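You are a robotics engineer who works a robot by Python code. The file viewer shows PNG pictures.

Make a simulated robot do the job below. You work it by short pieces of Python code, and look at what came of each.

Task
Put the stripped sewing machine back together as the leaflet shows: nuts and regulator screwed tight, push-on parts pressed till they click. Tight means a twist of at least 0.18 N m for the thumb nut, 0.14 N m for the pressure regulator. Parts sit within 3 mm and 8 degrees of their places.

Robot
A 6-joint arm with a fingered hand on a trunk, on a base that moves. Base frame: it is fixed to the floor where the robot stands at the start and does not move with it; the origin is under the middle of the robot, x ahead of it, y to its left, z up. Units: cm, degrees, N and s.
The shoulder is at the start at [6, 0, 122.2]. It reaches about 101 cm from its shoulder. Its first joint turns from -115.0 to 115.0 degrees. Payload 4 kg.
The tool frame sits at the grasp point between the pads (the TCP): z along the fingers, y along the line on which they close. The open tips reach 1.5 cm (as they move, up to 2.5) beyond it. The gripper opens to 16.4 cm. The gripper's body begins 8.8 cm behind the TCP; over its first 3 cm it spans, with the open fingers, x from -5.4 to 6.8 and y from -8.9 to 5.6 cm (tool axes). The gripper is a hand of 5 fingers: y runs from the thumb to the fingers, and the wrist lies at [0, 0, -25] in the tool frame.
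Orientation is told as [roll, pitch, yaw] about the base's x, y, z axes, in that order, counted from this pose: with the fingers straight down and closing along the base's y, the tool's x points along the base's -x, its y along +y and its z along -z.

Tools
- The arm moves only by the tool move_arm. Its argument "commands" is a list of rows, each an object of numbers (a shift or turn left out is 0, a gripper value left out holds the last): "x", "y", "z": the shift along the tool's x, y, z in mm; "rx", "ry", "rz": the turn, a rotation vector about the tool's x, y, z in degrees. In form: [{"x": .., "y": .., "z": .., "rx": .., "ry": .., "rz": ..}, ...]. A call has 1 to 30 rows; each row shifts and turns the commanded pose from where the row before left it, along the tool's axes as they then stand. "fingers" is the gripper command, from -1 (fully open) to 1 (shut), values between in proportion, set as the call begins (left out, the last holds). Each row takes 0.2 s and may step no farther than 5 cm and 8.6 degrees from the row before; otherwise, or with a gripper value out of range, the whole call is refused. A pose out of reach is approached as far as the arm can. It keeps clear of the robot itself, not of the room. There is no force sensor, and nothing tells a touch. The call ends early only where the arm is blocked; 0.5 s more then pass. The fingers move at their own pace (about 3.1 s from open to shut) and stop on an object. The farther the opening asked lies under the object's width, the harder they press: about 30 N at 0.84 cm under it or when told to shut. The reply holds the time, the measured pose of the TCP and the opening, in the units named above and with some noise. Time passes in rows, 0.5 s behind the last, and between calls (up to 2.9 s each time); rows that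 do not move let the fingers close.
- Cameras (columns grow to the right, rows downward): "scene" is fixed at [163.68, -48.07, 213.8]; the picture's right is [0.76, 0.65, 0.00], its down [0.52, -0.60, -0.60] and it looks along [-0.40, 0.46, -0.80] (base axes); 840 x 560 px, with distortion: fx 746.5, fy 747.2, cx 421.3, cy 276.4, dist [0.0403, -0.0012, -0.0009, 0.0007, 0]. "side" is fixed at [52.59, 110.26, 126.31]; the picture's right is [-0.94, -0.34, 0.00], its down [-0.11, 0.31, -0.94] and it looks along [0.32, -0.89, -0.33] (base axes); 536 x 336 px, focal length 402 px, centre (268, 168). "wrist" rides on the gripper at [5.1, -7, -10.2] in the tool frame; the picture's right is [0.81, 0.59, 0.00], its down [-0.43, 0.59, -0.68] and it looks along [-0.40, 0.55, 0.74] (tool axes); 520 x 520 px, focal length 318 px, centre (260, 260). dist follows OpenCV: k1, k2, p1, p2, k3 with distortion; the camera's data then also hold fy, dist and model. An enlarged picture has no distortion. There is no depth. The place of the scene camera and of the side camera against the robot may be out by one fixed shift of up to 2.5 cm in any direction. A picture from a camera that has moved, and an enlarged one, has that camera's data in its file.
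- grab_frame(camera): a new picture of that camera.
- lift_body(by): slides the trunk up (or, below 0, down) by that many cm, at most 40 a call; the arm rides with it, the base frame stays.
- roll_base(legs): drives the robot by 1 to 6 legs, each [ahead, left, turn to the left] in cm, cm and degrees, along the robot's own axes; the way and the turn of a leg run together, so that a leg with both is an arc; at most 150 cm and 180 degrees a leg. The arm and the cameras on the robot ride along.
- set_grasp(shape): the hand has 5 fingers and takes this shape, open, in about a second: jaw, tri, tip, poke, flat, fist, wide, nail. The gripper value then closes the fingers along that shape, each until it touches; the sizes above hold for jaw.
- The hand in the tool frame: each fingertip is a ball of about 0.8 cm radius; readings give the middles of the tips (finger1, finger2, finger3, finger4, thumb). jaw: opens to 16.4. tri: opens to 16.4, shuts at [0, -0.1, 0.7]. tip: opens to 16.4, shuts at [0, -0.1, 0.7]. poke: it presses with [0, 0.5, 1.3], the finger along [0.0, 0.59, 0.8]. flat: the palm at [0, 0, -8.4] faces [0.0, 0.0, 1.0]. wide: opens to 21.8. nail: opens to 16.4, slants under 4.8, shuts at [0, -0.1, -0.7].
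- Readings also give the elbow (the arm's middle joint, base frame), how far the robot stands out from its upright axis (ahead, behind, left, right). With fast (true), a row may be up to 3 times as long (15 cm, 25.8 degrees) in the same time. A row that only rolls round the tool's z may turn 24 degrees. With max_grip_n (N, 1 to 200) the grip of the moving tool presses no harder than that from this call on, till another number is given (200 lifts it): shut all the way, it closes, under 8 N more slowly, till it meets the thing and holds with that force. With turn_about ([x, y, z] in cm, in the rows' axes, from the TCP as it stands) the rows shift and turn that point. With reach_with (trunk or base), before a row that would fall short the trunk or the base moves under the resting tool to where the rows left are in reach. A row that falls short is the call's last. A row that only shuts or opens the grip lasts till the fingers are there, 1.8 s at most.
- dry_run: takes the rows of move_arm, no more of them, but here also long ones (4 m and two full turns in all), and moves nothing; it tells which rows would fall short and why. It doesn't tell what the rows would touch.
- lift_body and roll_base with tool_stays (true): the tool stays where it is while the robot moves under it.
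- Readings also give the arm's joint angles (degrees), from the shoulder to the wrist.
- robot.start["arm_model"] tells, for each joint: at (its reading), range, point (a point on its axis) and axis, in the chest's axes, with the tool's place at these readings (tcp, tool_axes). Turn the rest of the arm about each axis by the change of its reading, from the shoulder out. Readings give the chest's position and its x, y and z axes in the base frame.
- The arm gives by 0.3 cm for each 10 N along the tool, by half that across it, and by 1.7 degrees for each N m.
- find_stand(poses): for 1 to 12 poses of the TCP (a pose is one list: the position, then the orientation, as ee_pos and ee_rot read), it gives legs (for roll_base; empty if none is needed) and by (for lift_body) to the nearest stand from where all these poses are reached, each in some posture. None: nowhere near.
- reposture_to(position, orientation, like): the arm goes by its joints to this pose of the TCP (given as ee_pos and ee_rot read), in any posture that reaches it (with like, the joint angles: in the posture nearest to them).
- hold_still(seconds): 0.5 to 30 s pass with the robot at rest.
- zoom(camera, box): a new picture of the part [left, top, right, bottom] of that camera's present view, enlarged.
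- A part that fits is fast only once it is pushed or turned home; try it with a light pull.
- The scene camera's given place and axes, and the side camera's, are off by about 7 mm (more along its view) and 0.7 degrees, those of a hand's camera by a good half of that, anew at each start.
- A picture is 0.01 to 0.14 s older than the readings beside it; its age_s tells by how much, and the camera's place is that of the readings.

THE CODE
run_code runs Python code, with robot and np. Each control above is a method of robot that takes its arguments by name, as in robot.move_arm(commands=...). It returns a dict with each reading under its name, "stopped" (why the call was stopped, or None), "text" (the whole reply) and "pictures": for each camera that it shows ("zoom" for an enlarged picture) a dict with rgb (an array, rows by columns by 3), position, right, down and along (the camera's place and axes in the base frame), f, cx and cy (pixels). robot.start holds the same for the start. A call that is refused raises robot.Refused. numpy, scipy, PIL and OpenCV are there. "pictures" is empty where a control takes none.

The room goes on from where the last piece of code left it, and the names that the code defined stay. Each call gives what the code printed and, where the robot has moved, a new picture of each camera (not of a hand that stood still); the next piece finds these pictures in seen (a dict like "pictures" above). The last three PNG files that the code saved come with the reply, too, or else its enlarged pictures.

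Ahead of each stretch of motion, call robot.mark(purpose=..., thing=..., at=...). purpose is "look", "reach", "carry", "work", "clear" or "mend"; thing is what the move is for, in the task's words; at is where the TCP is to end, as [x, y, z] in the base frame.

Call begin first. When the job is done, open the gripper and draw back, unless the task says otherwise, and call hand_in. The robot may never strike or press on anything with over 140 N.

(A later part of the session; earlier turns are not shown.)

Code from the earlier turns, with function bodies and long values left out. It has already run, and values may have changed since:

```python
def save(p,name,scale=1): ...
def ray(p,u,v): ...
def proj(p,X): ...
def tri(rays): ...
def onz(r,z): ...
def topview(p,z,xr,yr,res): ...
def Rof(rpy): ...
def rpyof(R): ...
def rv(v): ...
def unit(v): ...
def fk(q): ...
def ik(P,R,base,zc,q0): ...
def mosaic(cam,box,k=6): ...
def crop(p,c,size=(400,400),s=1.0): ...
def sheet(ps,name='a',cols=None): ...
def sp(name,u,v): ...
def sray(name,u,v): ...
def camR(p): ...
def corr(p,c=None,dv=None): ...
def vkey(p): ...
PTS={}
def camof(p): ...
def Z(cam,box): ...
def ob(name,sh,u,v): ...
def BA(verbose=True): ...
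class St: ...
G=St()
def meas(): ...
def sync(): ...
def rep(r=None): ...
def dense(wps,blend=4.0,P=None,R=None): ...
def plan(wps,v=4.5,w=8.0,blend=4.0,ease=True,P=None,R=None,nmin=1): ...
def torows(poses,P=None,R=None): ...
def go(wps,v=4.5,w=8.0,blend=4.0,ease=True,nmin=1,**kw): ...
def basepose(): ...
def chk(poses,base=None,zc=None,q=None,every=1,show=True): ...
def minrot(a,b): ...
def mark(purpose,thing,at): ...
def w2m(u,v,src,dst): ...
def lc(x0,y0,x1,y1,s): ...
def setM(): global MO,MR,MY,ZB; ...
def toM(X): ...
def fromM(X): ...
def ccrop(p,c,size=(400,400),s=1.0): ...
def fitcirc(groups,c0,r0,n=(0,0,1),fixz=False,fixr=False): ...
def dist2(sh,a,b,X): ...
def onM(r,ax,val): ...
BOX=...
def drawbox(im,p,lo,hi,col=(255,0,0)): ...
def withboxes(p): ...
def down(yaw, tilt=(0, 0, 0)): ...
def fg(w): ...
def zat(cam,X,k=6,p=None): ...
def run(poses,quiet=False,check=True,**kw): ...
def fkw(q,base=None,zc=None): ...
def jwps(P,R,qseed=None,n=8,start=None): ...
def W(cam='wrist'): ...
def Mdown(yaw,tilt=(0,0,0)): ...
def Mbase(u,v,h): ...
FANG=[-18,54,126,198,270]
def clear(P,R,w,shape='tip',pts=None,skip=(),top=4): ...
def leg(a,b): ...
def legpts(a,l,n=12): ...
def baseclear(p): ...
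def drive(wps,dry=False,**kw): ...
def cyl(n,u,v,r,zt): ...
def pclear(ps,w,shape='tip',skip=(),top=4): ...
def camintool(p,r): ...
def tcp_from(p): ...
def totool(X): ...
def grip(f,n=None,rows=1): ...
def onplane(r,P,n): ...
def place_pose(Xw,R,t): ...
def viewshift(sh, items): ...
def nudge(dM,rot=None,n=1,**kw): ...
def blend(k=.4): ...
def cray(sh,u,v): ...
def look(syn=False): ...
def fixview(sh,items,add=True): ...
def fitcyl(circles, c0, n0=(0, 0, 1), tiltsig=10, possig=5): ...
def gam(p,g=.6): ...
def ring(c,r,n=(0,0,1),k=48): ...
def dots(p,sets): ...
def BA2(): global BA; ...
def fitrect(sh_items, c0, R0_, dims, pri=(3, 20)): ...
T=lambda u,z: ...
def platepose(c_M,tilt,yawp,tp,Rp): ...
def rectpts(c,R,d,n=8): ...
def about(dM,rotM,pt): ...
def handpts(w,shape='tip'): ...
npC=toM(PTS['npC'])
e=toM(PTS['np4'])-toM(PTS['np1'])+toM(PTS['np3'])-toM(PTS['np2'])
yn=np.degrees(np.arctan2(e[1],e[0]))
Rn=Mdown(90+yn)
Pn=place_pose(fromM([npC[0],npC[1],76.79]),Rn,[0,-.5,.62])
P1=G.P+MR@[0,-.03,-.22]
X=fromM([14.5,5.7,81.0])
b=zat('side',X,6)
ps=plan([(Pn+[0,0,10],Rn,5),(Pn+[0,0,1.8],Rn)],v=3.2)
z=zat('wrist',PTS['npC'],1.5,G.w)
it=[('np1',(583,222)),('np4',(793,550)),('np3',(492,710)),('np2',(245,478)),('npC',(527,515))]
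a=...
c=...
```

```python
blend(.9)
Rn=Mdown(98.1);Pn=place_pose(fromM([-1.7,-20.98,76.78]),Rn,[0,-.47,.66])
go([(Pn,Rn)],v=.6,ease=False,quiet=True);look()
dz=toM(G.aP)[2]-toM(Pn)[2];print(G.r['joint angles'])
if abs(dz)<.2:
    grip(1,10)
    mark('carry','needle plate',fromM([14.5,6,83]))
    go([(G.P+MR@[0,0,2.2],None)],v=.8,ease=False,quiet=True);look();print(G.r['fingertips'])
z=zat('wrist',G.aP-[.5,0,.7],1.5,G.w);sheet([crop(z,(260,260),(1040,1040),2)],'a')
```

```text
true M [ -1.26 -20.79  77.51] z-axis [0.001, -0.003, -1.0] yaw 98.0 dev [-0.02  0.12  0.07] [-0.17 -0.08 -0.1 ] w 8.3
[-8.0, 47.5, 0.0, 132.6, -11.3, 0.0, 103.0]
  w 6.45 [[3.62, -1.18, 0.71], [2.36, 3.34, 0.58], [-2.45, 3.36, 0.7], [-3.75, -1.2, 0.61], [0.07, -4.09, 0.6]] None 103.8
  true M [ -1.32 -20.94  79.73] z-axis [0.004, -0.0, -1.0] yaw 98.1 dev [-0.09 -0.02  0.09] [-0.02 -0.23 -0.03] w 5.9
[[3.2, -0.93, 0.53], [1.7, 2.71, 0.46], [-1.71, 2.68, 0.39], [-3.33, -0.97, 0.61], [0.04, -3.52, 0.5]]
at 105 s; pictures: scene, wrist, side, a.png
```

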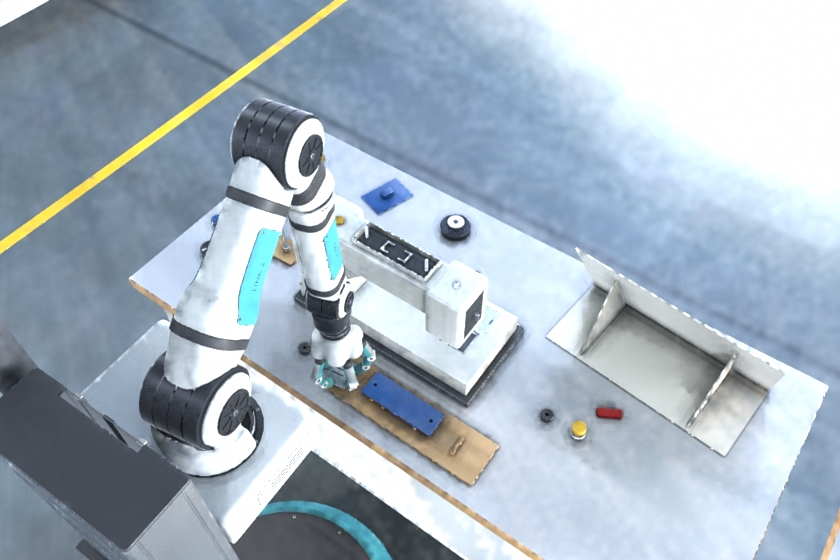

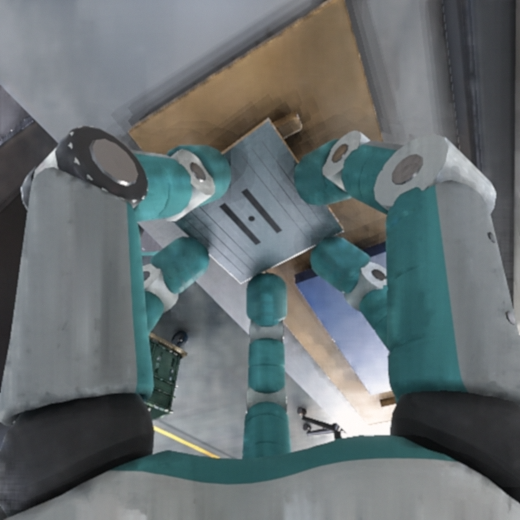

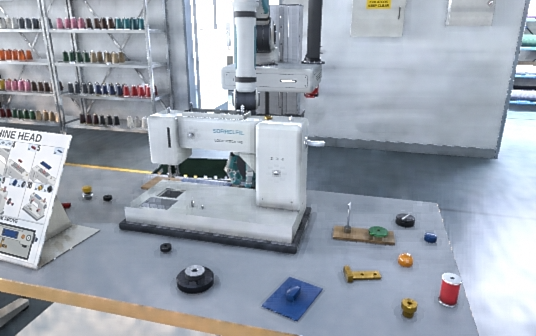

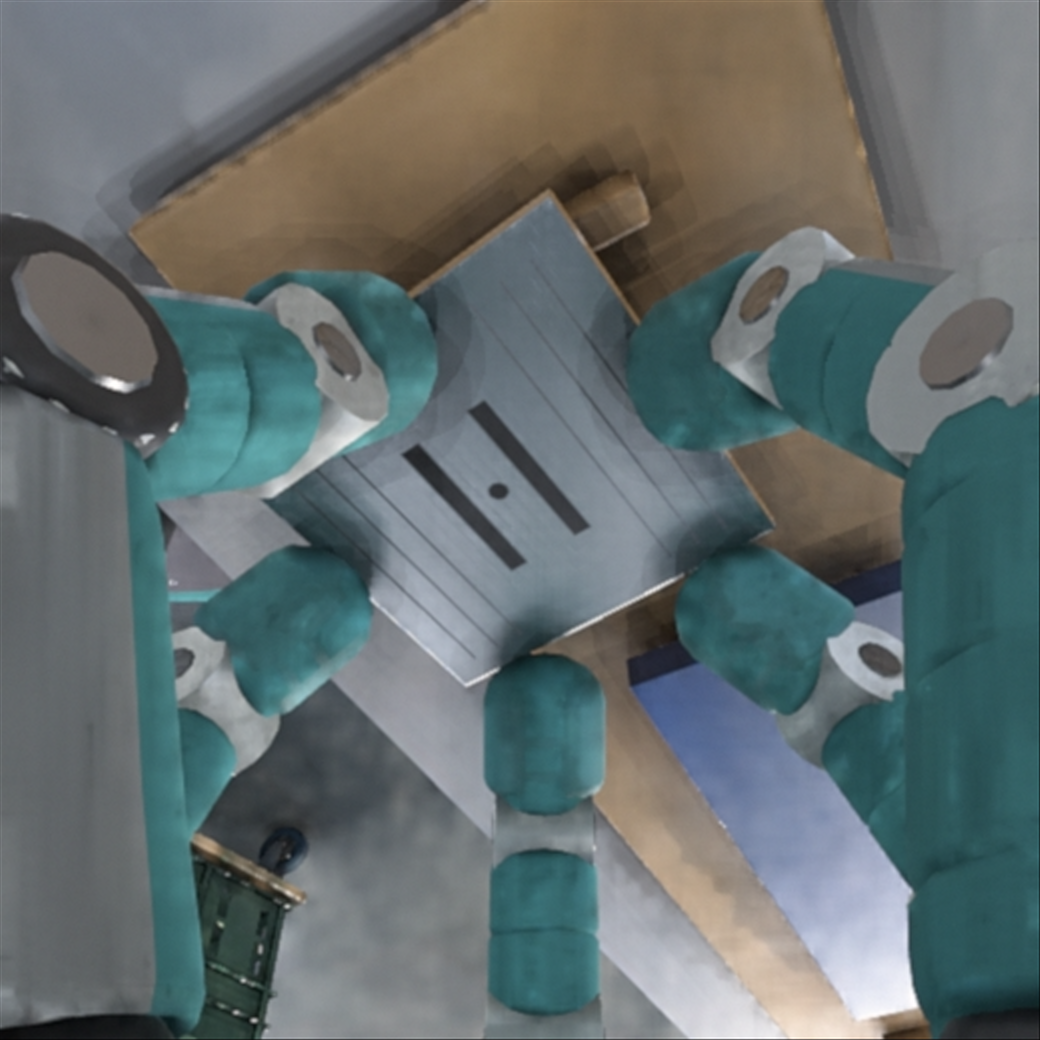

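```python
c,R=fitrect([('a',(553,196),(-1,1)),('a',(775,527),(1,1)),('a',(467,686),(1,-1)),('a',(264,502),(-1,-1))],PTS['npC']+[0,0,1.5],MR,(5.98,5.98));print(totool(c))
look()
z=zat('wrist',G.aP-[.5,0,.7],1.5,G.w);sheet([crop(z,(260,260),(780,780),1.5)],'b')
```

```text
rect c [ -1.4  -21.17  77.88] normal [0.014, 0.112, 0.994] yaw 7.88 res 0.366
[-0.22 -0.12  1.86]
  true M [ -1.32 -20.94  79.73] z-axis [0.004, -0.0, -1.0] yaw 98.1 dev [-0.09 -0.02  0.09] [-0.02 -0.23 -0.03] w 5.9
at 105 s; pictures: b.png
```

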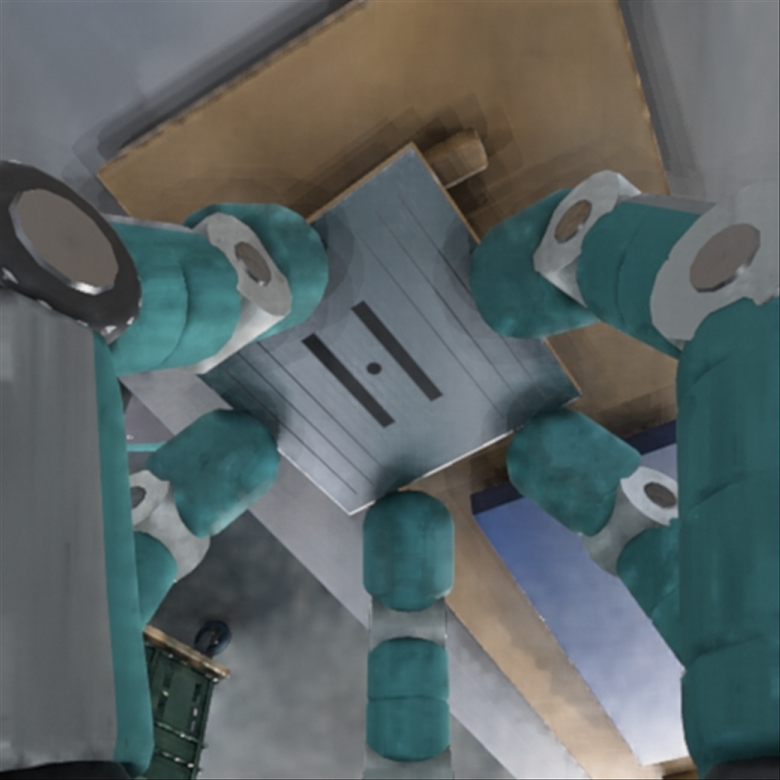

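```python
c,R=fitrect([('a',(553,196),(-1,1)),('a',(775,527),(1,1)),('a',(467,686),(1,-1)),('a',(498,491),(0,0))],PTS['npC']+[0,0,1.5],MR,(5.99,5.99));print(totool(c))
X=c;a=zat('scene',X,6);b=zat('side',X,6);sheet([ccrop(a,X,(600,500),1.5),ccrop(b,X,(700,500),3)],'b')
```

```text
rect c [ -2.03 -21.11  78.43] normal [-0.012, 0.002, 1.0] yaw 7.53 res 0.026
[-0.07 -0.73  1.3 ]
at 105 s; pictures: b.png
```

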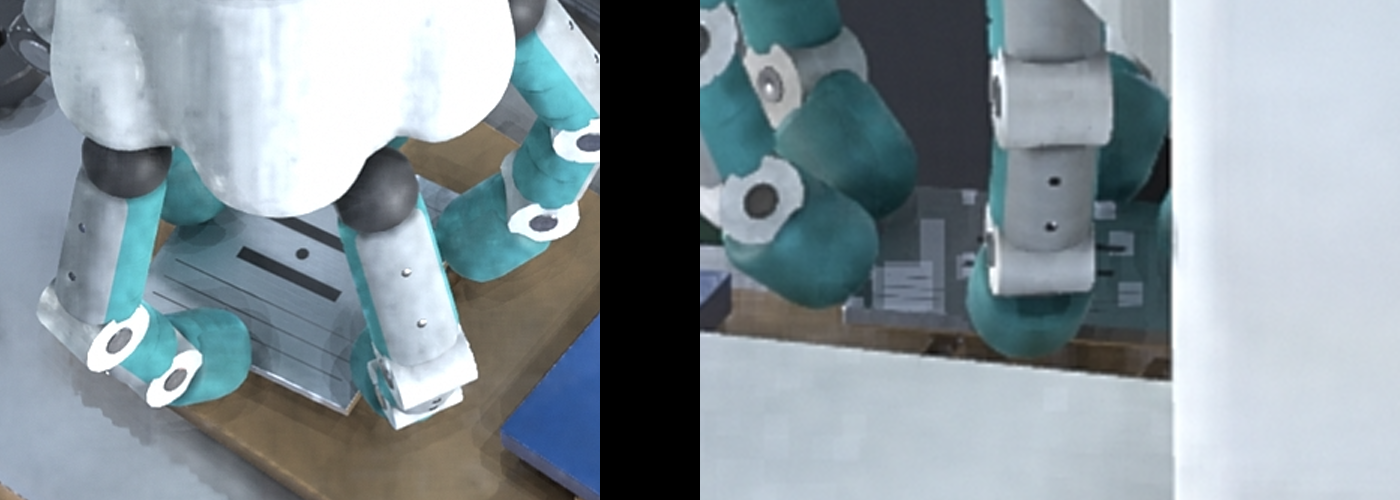

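```python
mark('mend','needle plate',Pn)
go([(G.P+MR@[.1,.05,-1.62],None)],v=.6,ease=False,quiet=True)
grip(fg(8.0));look()
z=zat('wrist',G.aP-[.5,0,1.3],1.5,G.w);sheet([crop(z,(260,260),(1040,1040),2)],'a')
```

```text
w 8.04 [[4.66, -1.46, 0.67], [2.83, 3.89, 0.75], [-2.84, 3.82, 0.61], [-4.51, -1.45, 0.6], [0.03, -4.84, 0.6]] None 106.8
  true M [ -1.33 -20.87  78.26] z-axis [0.002, -0.001, -1.0] yaw 98.0 dev [-0.2  -0.    0.24] [-0.03 -0.09 -0.07] w 8.04
at 107 s; pictures: scene, wrist, side, a.png
```

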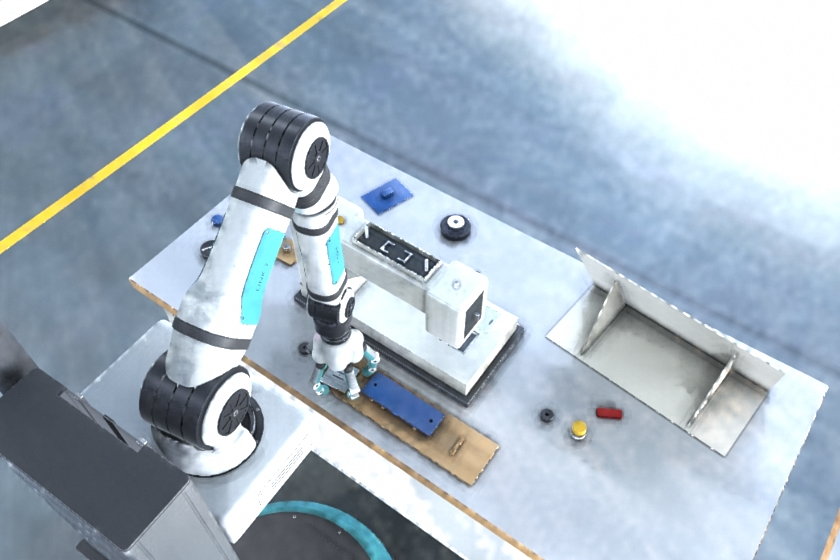

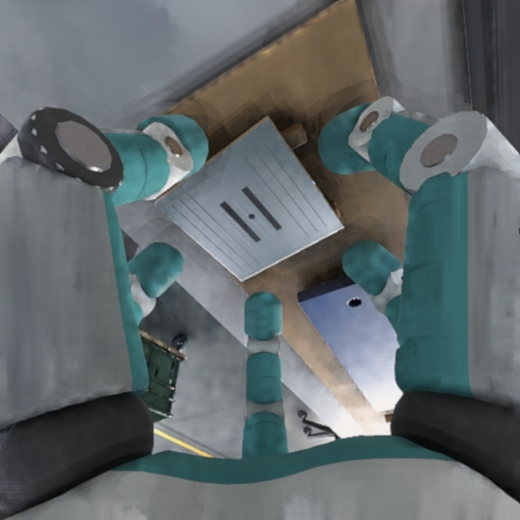

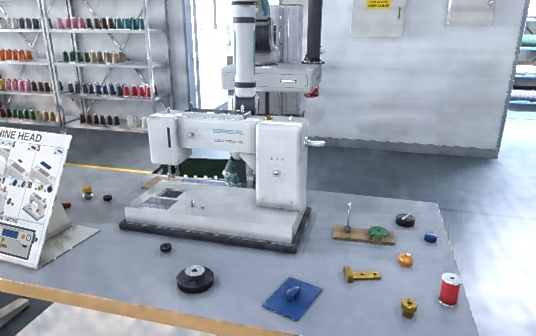

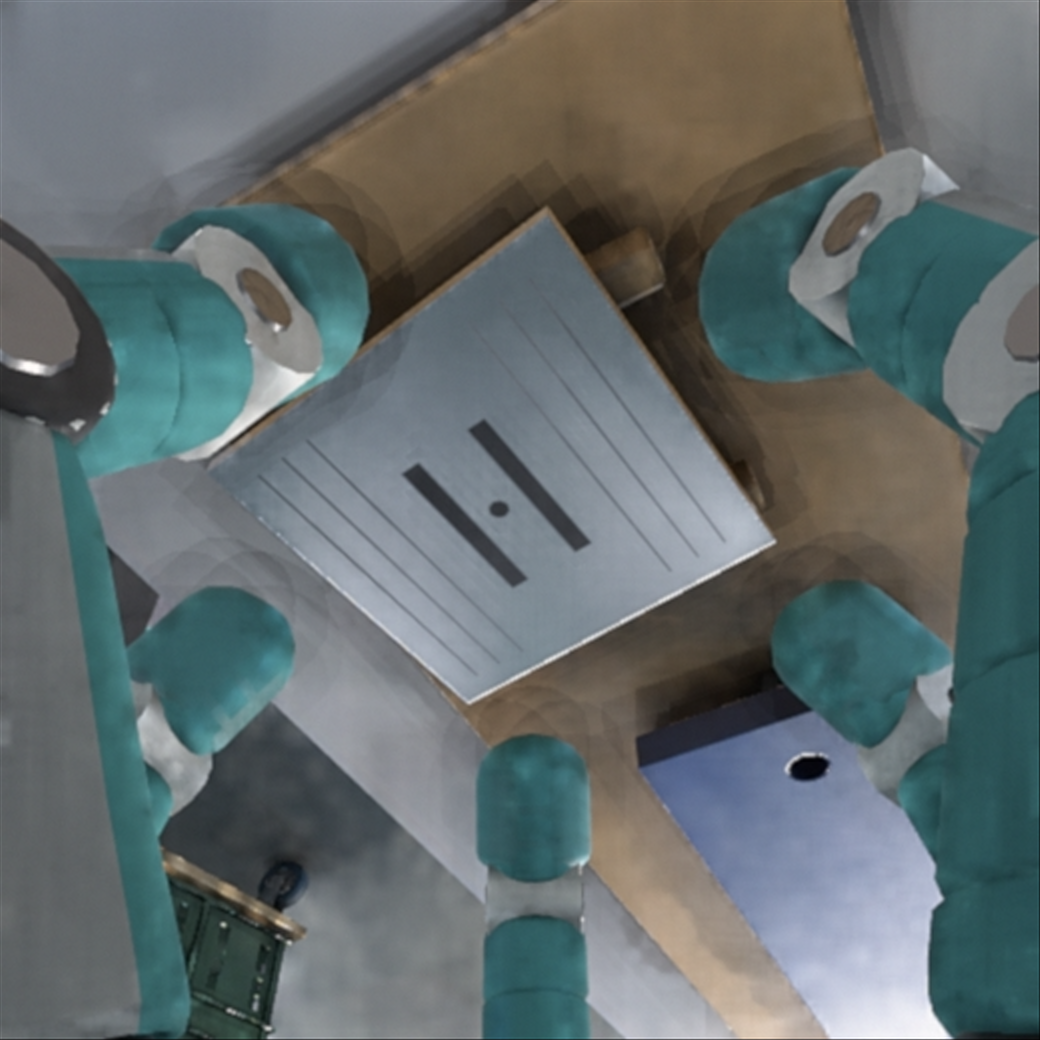

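```python
c,R=fitrect([('a',(553,217),(-1,1)),('a',(776,542),(1,1)),('a',(469,703),(1,-1)),('a',(208,470),(-1,-1)),('a',(499,509),(0,0))],PTS['npC'],MR,(5.99,5.99));t=totool(c);print(t)
dT=t-np.array([0,-.47,.48]);yaw=np.degrees(np.arctan2(*(R[:,0]@MR)[1::-1]))
go([(G.P+G.aR@dT,rv([0,0,yaw-8.05])@G.R)],v=.5,ease=False,quiet=True)
grip(fg(6.15),8,rows=2)
mark('carry','needle plate',fromM([14.5,6,83]))
go([(G.P+MR@[0,0,2.0],None)],v=.8,ease=False,quiet=True);look();print(G.r['fingertips'])
z=zat('wrist',G.aP-[.5,0,.7],1.5,G.w);sheet([crop(z,(260,260),(1040,1040),2)],'a')
```

```text
rect c [ -2.07 -21.01  76.84] normal [0.002, -0.0, 1.0] yaw 7.70 res 0.031
[-0.03 -0.75  1.43]
  w 6.49 [[3.52, -1.09, 0.62], [2.21, 3.15, 0.58], [-2.21, 3.08, 0.57], [-3.68, -1.19, 0.6], [-0.06, -4.05, 0.61]] None 109.2
  true M [ -1.41 -20.98  79.29] z-axis [0.002, 0.001, -1.0] yaw 98.1 dev [-0.01 -0.04  0.21] [ 0.03 -0.14  0.36] w 6.52
[[3.52, -1.09, 0.62], [2.21, 3.15, 0.58], [-2.21, 3.08, 0.57], [-3.68, -1.19, 0.6], [-0.06, -4.05, 0.61]]
at 110 s; pictures: scene, wrist, side, a.png
```

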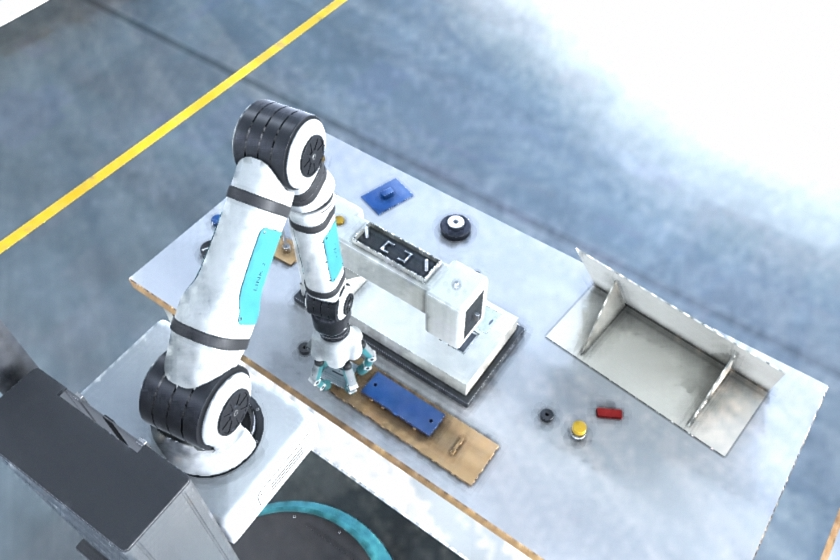

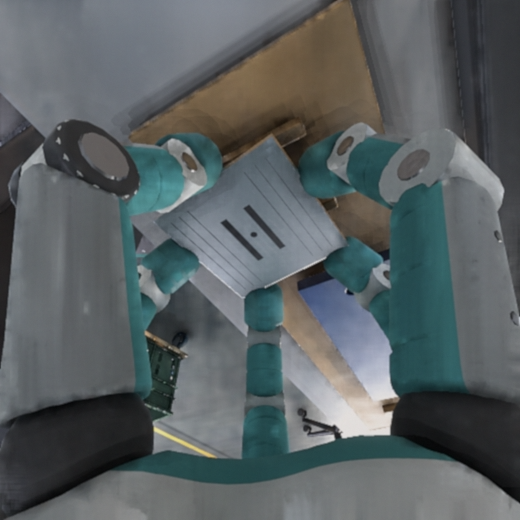

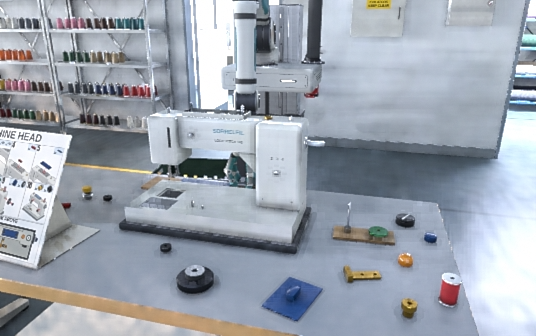

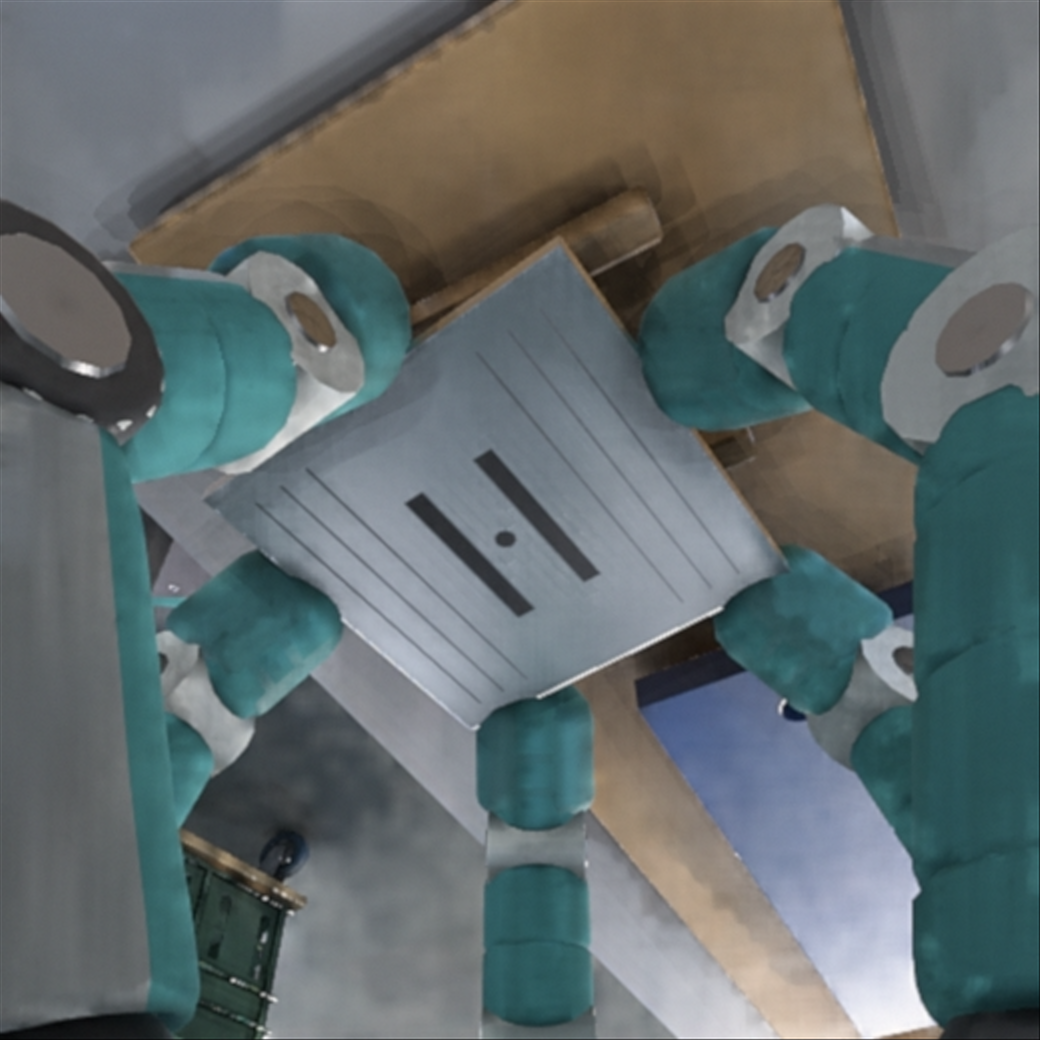

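```python
c,R=fitrect([('a',(562,247),(-1,1)),('a',(790,571),(1,1)),('a',(474,730),(1,-1)),('a',(208,502),(-1,-1)),('a',(505,539),(0,0))],G.aP-[0,0,.5],MR,(5.99,5.99));tp=totool(c);Rp=G.aR.T@R;print(tp)
blend(.5);BOX.pop('nplate',None)
Pf,Rf=platepose([14.47,6.55,82.42],3.2,-90,tp,Rp);print(toM(Pf),Rf[:,2]@MR,Rf[:,0]@MR)
ps=plan([(fromM([-1.4,-21,109]),Mdown(92),8),(fromM([8,-4,115]),Mdown(50),8),(fromM([14.5,11,110]),Mdown(12,(-3,0,0)),7),(fromM([14.5,9,94]),Rf,5),(Pf+MR@[0,1.8,3.6],Rf,1),(Pf+MR@[0,.6,1.0],Rf)],v=4)
if pclear(ps,6.5,'jaw',top=6)>.5:
    run(ps);look();print(G.r['fingertips'])
    X=fromM([14.5,6,82.3]);b=zat('side',X,6);a=zat('scene',X,6);z=zat('wrist',X,1.4,G.w)
    sheet([ccrop(b,X,(900,550),2.8),ccrop(a,X+MR@[2,0,0],(600,550),2.2)],'b');sheet([crop(z,(260,260),(1040,1040),2)],'a')
```

```text
rect c [ -1.78 -21.19  78.7 ] normal [-0.012, 0.006, 1.0] yaw 7.96 res 0.038
[-0.16 -0.4   0.58]
[14.63  6.18 83.02] [ 0.01 -0.05 -1.  ] [1.   0.   0.01]
25 rows, ikerr 0.00 q end [ 11.  59.   0.  80.  -1.  43. 171.] min [-8. -3.  0. 73. -1.  4. 94.] max [ 11.  59.   0. 142.  -0.  68. 171.] [(0.77, 'head', 'f2', 24), (0.77, 'head', 'f3', 24), (1.04, 'head', 'palm', 24), (1.33, 'bed', 'f4', 24), (1.38, 'bed', 'f1', 24), (1.4, 'bed', 'thumb', 24)]
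t 116.0 pos [113.41  29.7   84.23] rot [2.6, 0.6, -174.6] w 6.51 err [ 0.2  -0.19  0.21] [ 0.1  -0.16  0.03] q [11.4, 58.1, 0.0, 81.2, -1.5, 43.1, 171.3] stop None
  true M [14.99  6.51 84.13] z-axis [0.011, -0.044, -0.999] yaw 0.1 dev [ 0.36 -0.27  0.11] [ 0.14 -0.22 -0.02] w 6.51
[[3.49, -1.17, 0.69], [2.27, 2.99, 0.63], [-2.28, 3.01, 0.54], [-3.63, -1.26, 0.6], [0.0, -4.12, 0.57]]
at 116 s; pictures: scene, wrist, side, b.png, a.png
```

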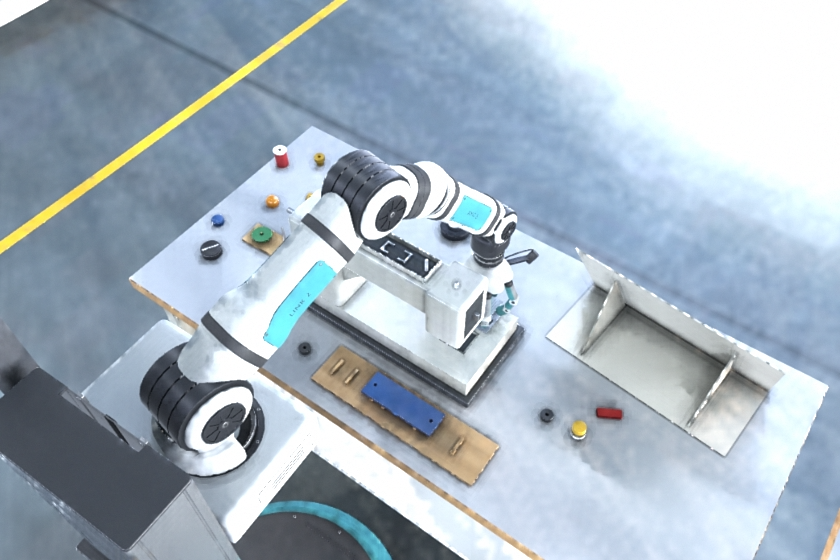

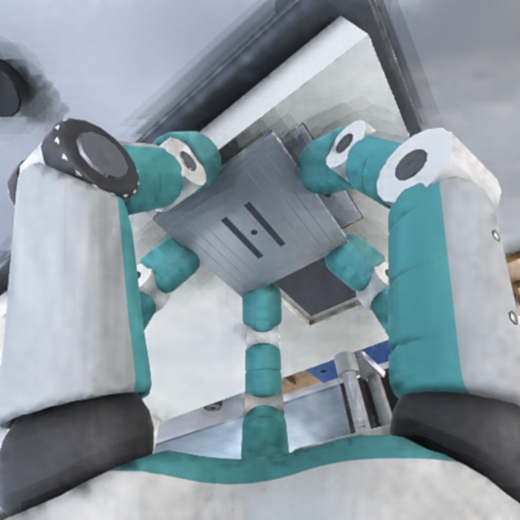

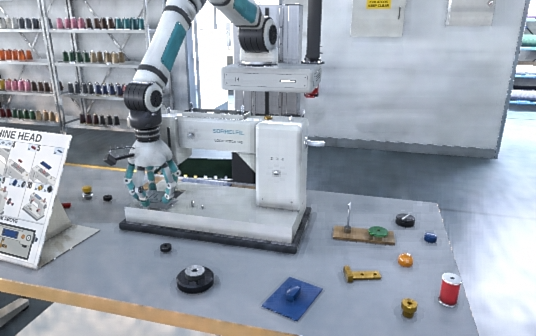

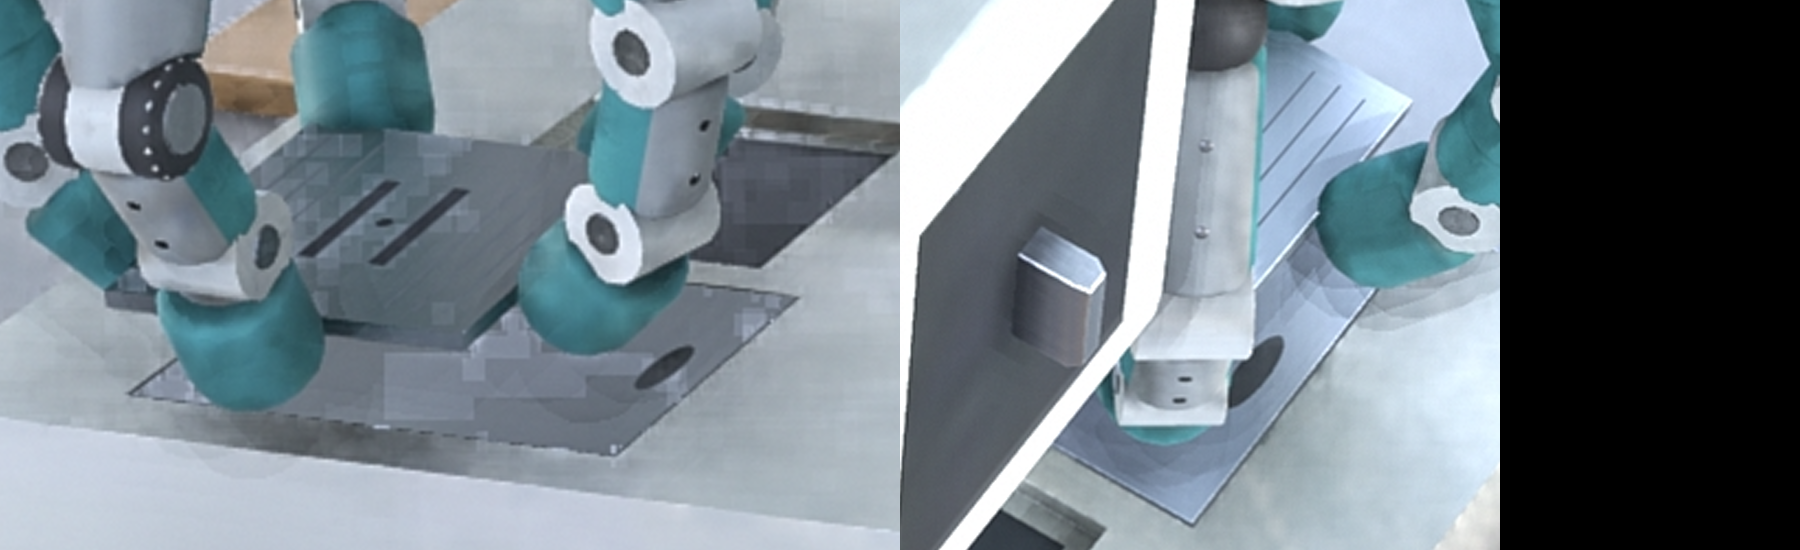

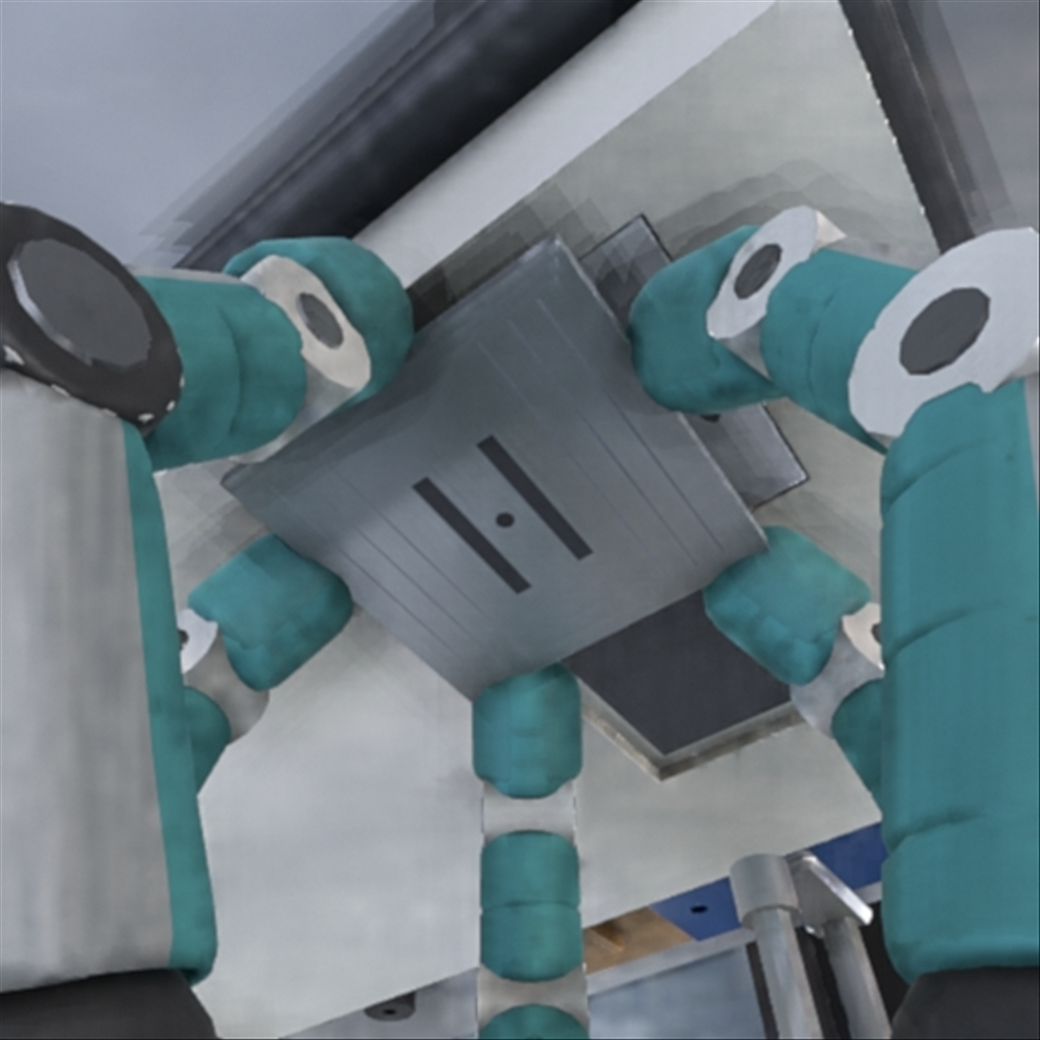

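```python
fixview('a',[('slFL',(643,212)),('slBL',(809,481)),('npBR',(661,781))])
c,R=fitrect([('a',(558,239),(1,1)),('a',(768,549),(1,-1)),('a',(222,484),(-1,1)),('a',(505,519),(0,0)),('b',(384,222),(0,0)),('b',(1411,100),(1,1))],G.aP-[0,0,.5],MR,(5.99,5.99));tp=totool(c);Rp=G.aR.T@R;print(tp)
yaw=np.degrees(np.arctan2(*(R[:,0]@MR)[1::-1]));blend(1)
d=np.array([14.47,6.55,82.3])-toM(c);P1,R1=about(d,[0,0,-yaw],c)
run(plan([(P1,R1)],v=.5,ease=False));look()
mark('clear','needle plate',G.P);grip(fg(7.8));look();print(G.r['fingertips'])
X=fromM([14.5,6.5,81.3]);b=zat('side',X,6);a=zat('scene',X,6);z=zat('wrist',X,1.4,G.w)
sheet([ccrop(b,X,(900,550),2.8),ccrop(a,X+MR@[2,0,0],(600,550),2.2)],'b');sheet([crop(z,(260,260),(1040,1040),2)],'a')
```

```text
view shift M [-0.12  0.12  0.04] res 0.031
  tcp [14.87  6.63 84.17] dev [ 0.24 -0.15  0.15]
  rect c [14.81  7.17 83.63] normal [0.011, 0.05, 0.999] yaw -0.49 res 0.030
[-0.07 -0.56  0.52]
t 117.2 pos [113.06  29.16  82.93] rot [2.6, 0.6, -174.6] w 6.51 err [-0.12  0.04  0.09] [-0.06  0.04 -0.44] q [11.1, 59.1, 0.0, 81.8, -1.5, 41.6, 171.7] stop None
  true M [14.53  6.06 82.9 ] z-axis [0.011, -0.046, -0.999] yaw 0.2 dev [-0.    0.05  0.05] [-0.12  0.01 -0.45] w 6.51
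  w 7.87 [[4.31, -1.41, 0.63], [2.74, 3.7, 0.57], [-2.85, 3.71, 0.66], [-4.34, -1.49, 0.56], [0.01, -4.66, 0.65]] None 118.4
  true M [14.55  6.08 82.92] z-axis [0.011, -0.046, -0.999] yaw 0.2 dev [0.02 0.07 0.08] [-0.08  0.01 -0.46] w 7.87
[[4.31, -1.41, 0.63], [2.74, 3.7, 0.57], [-2.85, 3.71, 0.66], [-4.34, -1.49, 0.56], [0.01, -4.66, 0.65]]
at 118 s; pictures: scene, wrist, side, b.png, a.png
```

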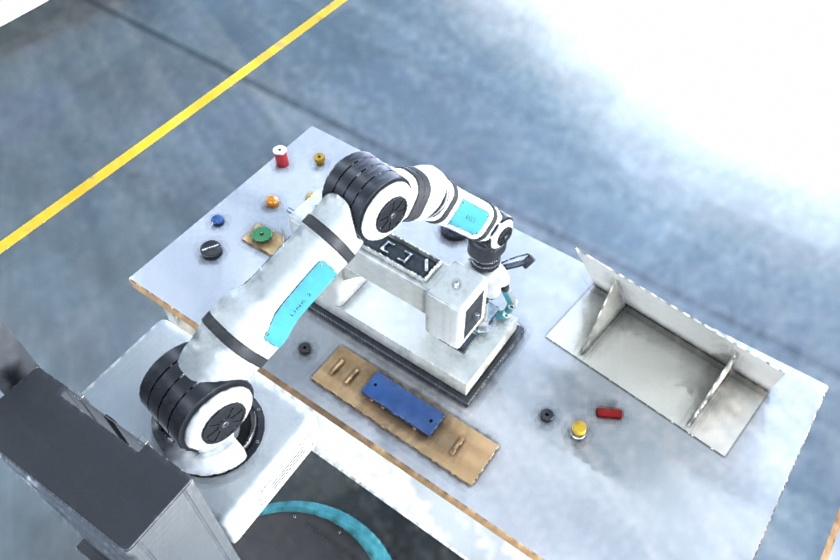

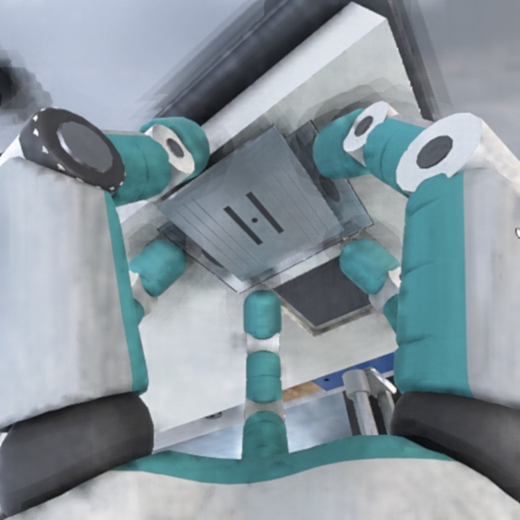

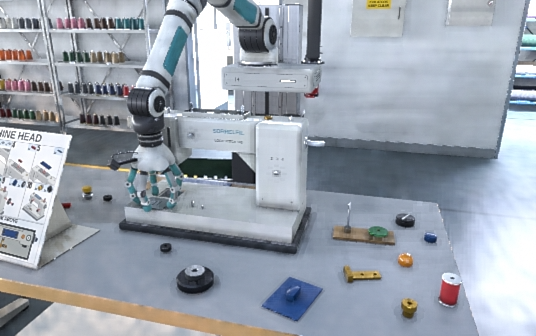

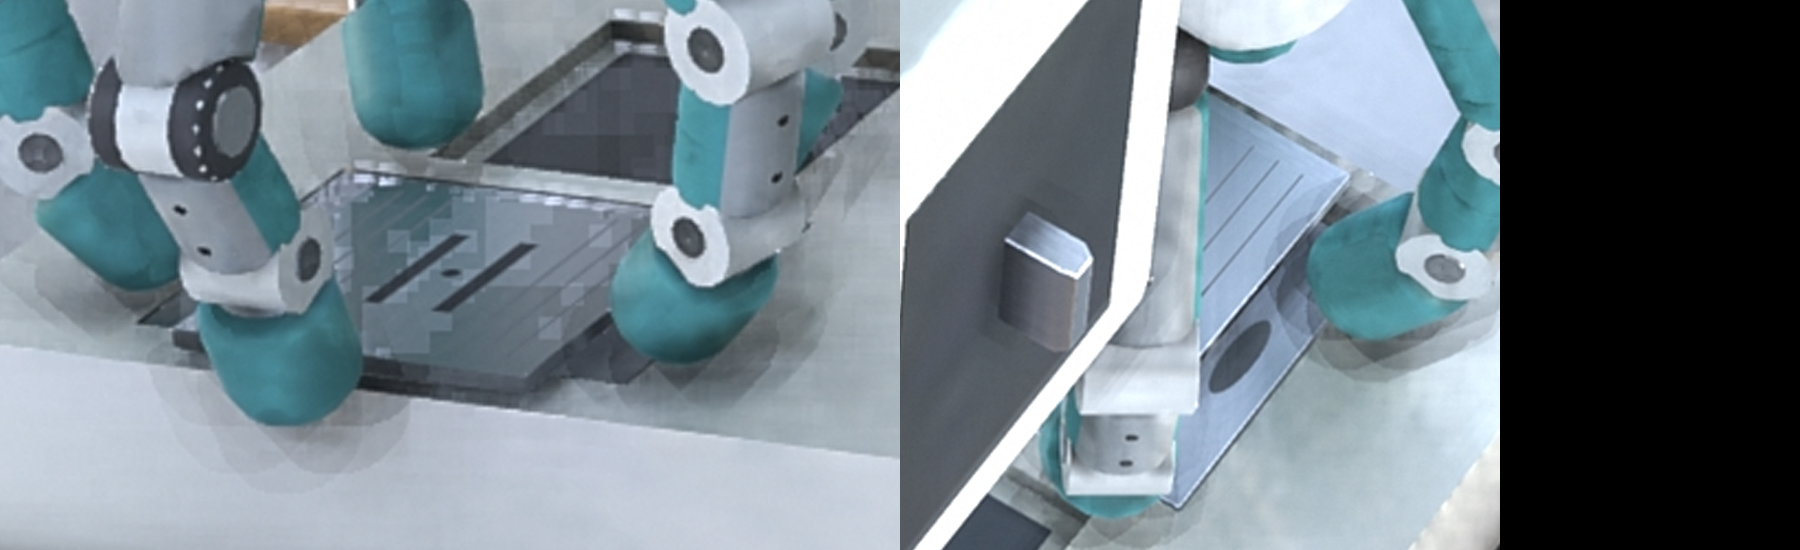

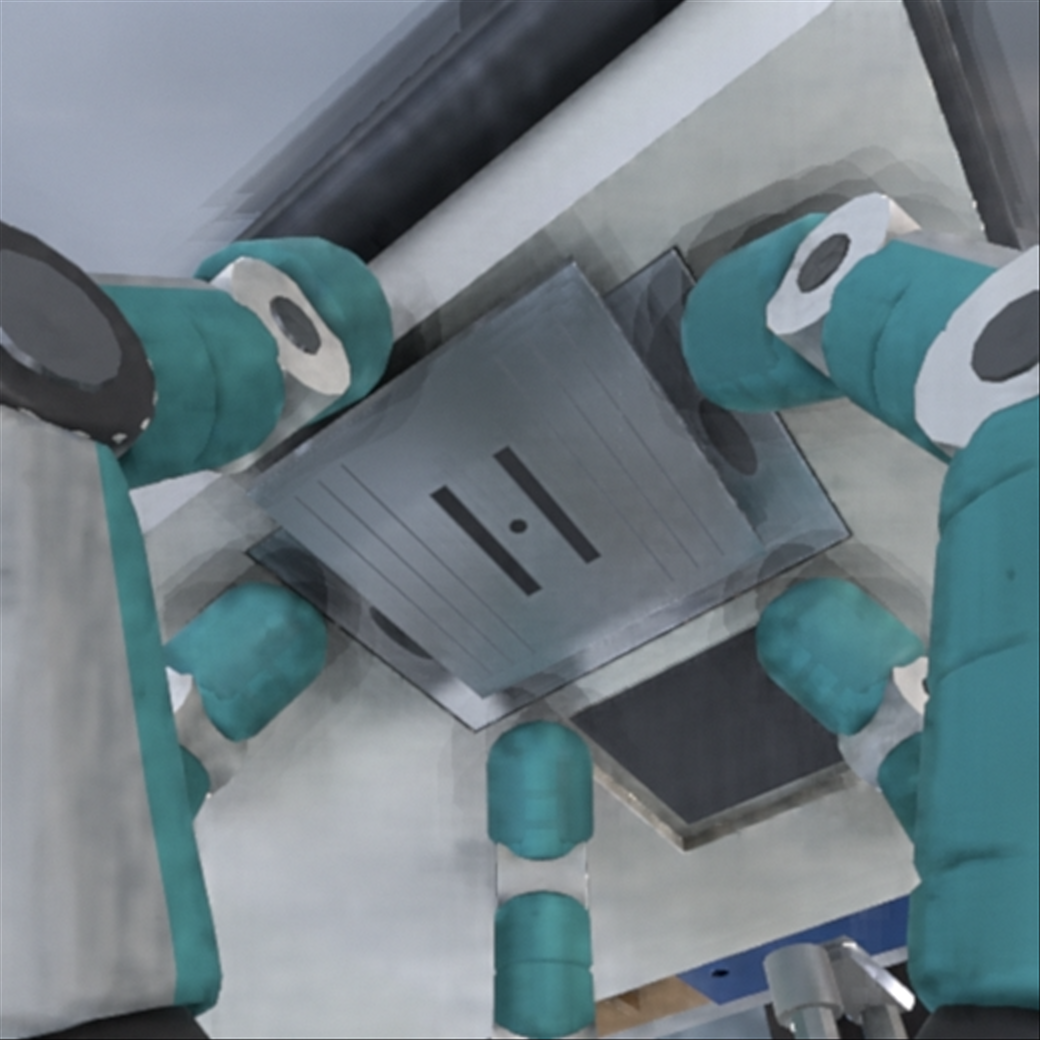

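```python
fixview('a',[('slFL',(676,245)),('slBL',(852,537)),('npBR',(686,852)),('slBR',(477,731)),('slFR',(245,552))])
def npose(items):
    pts=[(toM(onz(cray(sh,*uv),81.39))[:2],np.array(k)*2.995) for sh,uv,k in items];A=np.array([p[1] for p in pts]);B=np.array([p[0] for p in pts])
    a,b=A-A.mean(0),B-B.mean(0);th=np.arctan2((a[:,0]*b[:,1]-a[:,1]*b[:,0]).sum(),(a*b).sum());Rz=rv([0,0,np.degrees(th)])[:2,:2];c=B.mean(0)-Rz@A.mean(0)
    print('  needle plate',c,'yaw %.2f'%np.degrees(th),'res',np.abs(B-A@Rz.T-c).max().round(3));return c,np.degrees(th)
cn,yn=npose([('a',(573,262),(1,1)),('a',(246,491),(-1,1)),('a',(484,698),(-1,-1)),('a',(518,526),(0,0)),('b',(451,272),(0,0)),('b',(1349,175),(1,1)),('b',(1175,503),(1,-1))])
blend(1);Rq=Mdown(0.3,(-.6,0,0));uq=cn[0]+.03
Q=lambda v,z:fromM([uq,v,z])
ps=plan([(fromM([uq,6.6,83.55]),None,.4),(Q(14.1,83.5),Rq,.6),(Q(14.15,82.7),Rq)],v=2.2)+plan([(Q(9.9,82.72),Rq)],v=.55,ease=False,P=Q(14.15,82.7),R=Rq)
mark('work','needle plate',Q(6.1,82.8));run(ps,fingers=fg(7.35));look();print(G.r['fingertips'])
X=fromM([14.5,3,81.3]);b=zat('side',X,6);a=zat('scene',X,6);z=zat('wrist',X,1.8,G.w)
sheet([ccrop(b,X,(900,550),2.8),ccrop(a,X+MR@[2,0,0],(600,550),2.2)],'b');sheet([crop(z,(260,260),(1040,1040),2)],'a')
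```

```text
view shift M [-0.09  0.06 -0.11] res 0.068
  tcp [14.46  6.14 82.82] dev [-0.07  0.13 -0.03]
  needle plate [14.6   6.45] yaw -0.33 res 0.975
t 121.7 pos [112.88  33.08  82.72] rot [0.4, 0.1, -174.1] w 7.41 err [-0.05  0.08  0.  ] [ 0.21 -0.08  0.4 ] q [11.1, 62.9, 0.0, 73.8, 0.0, 43.7, 170.2] stop None
  true M [14.63 10.   82.8 ] z-axis [-0.0, -0.009, -1.0] yaw 0.5 dev [-0.    0.1   0.08] [0.07 0.01 0.24] w 7.41
[[4.16, -1.39, 0.62], [2.67, 3.63, 0.68], [-2.57, 3.71, 0.59], [-4.27, -1.38, 0.68], [-0.06, -4.54, 0.6]]
at 122 s; pictures: scene, wrist, side, b.png, a.png
```

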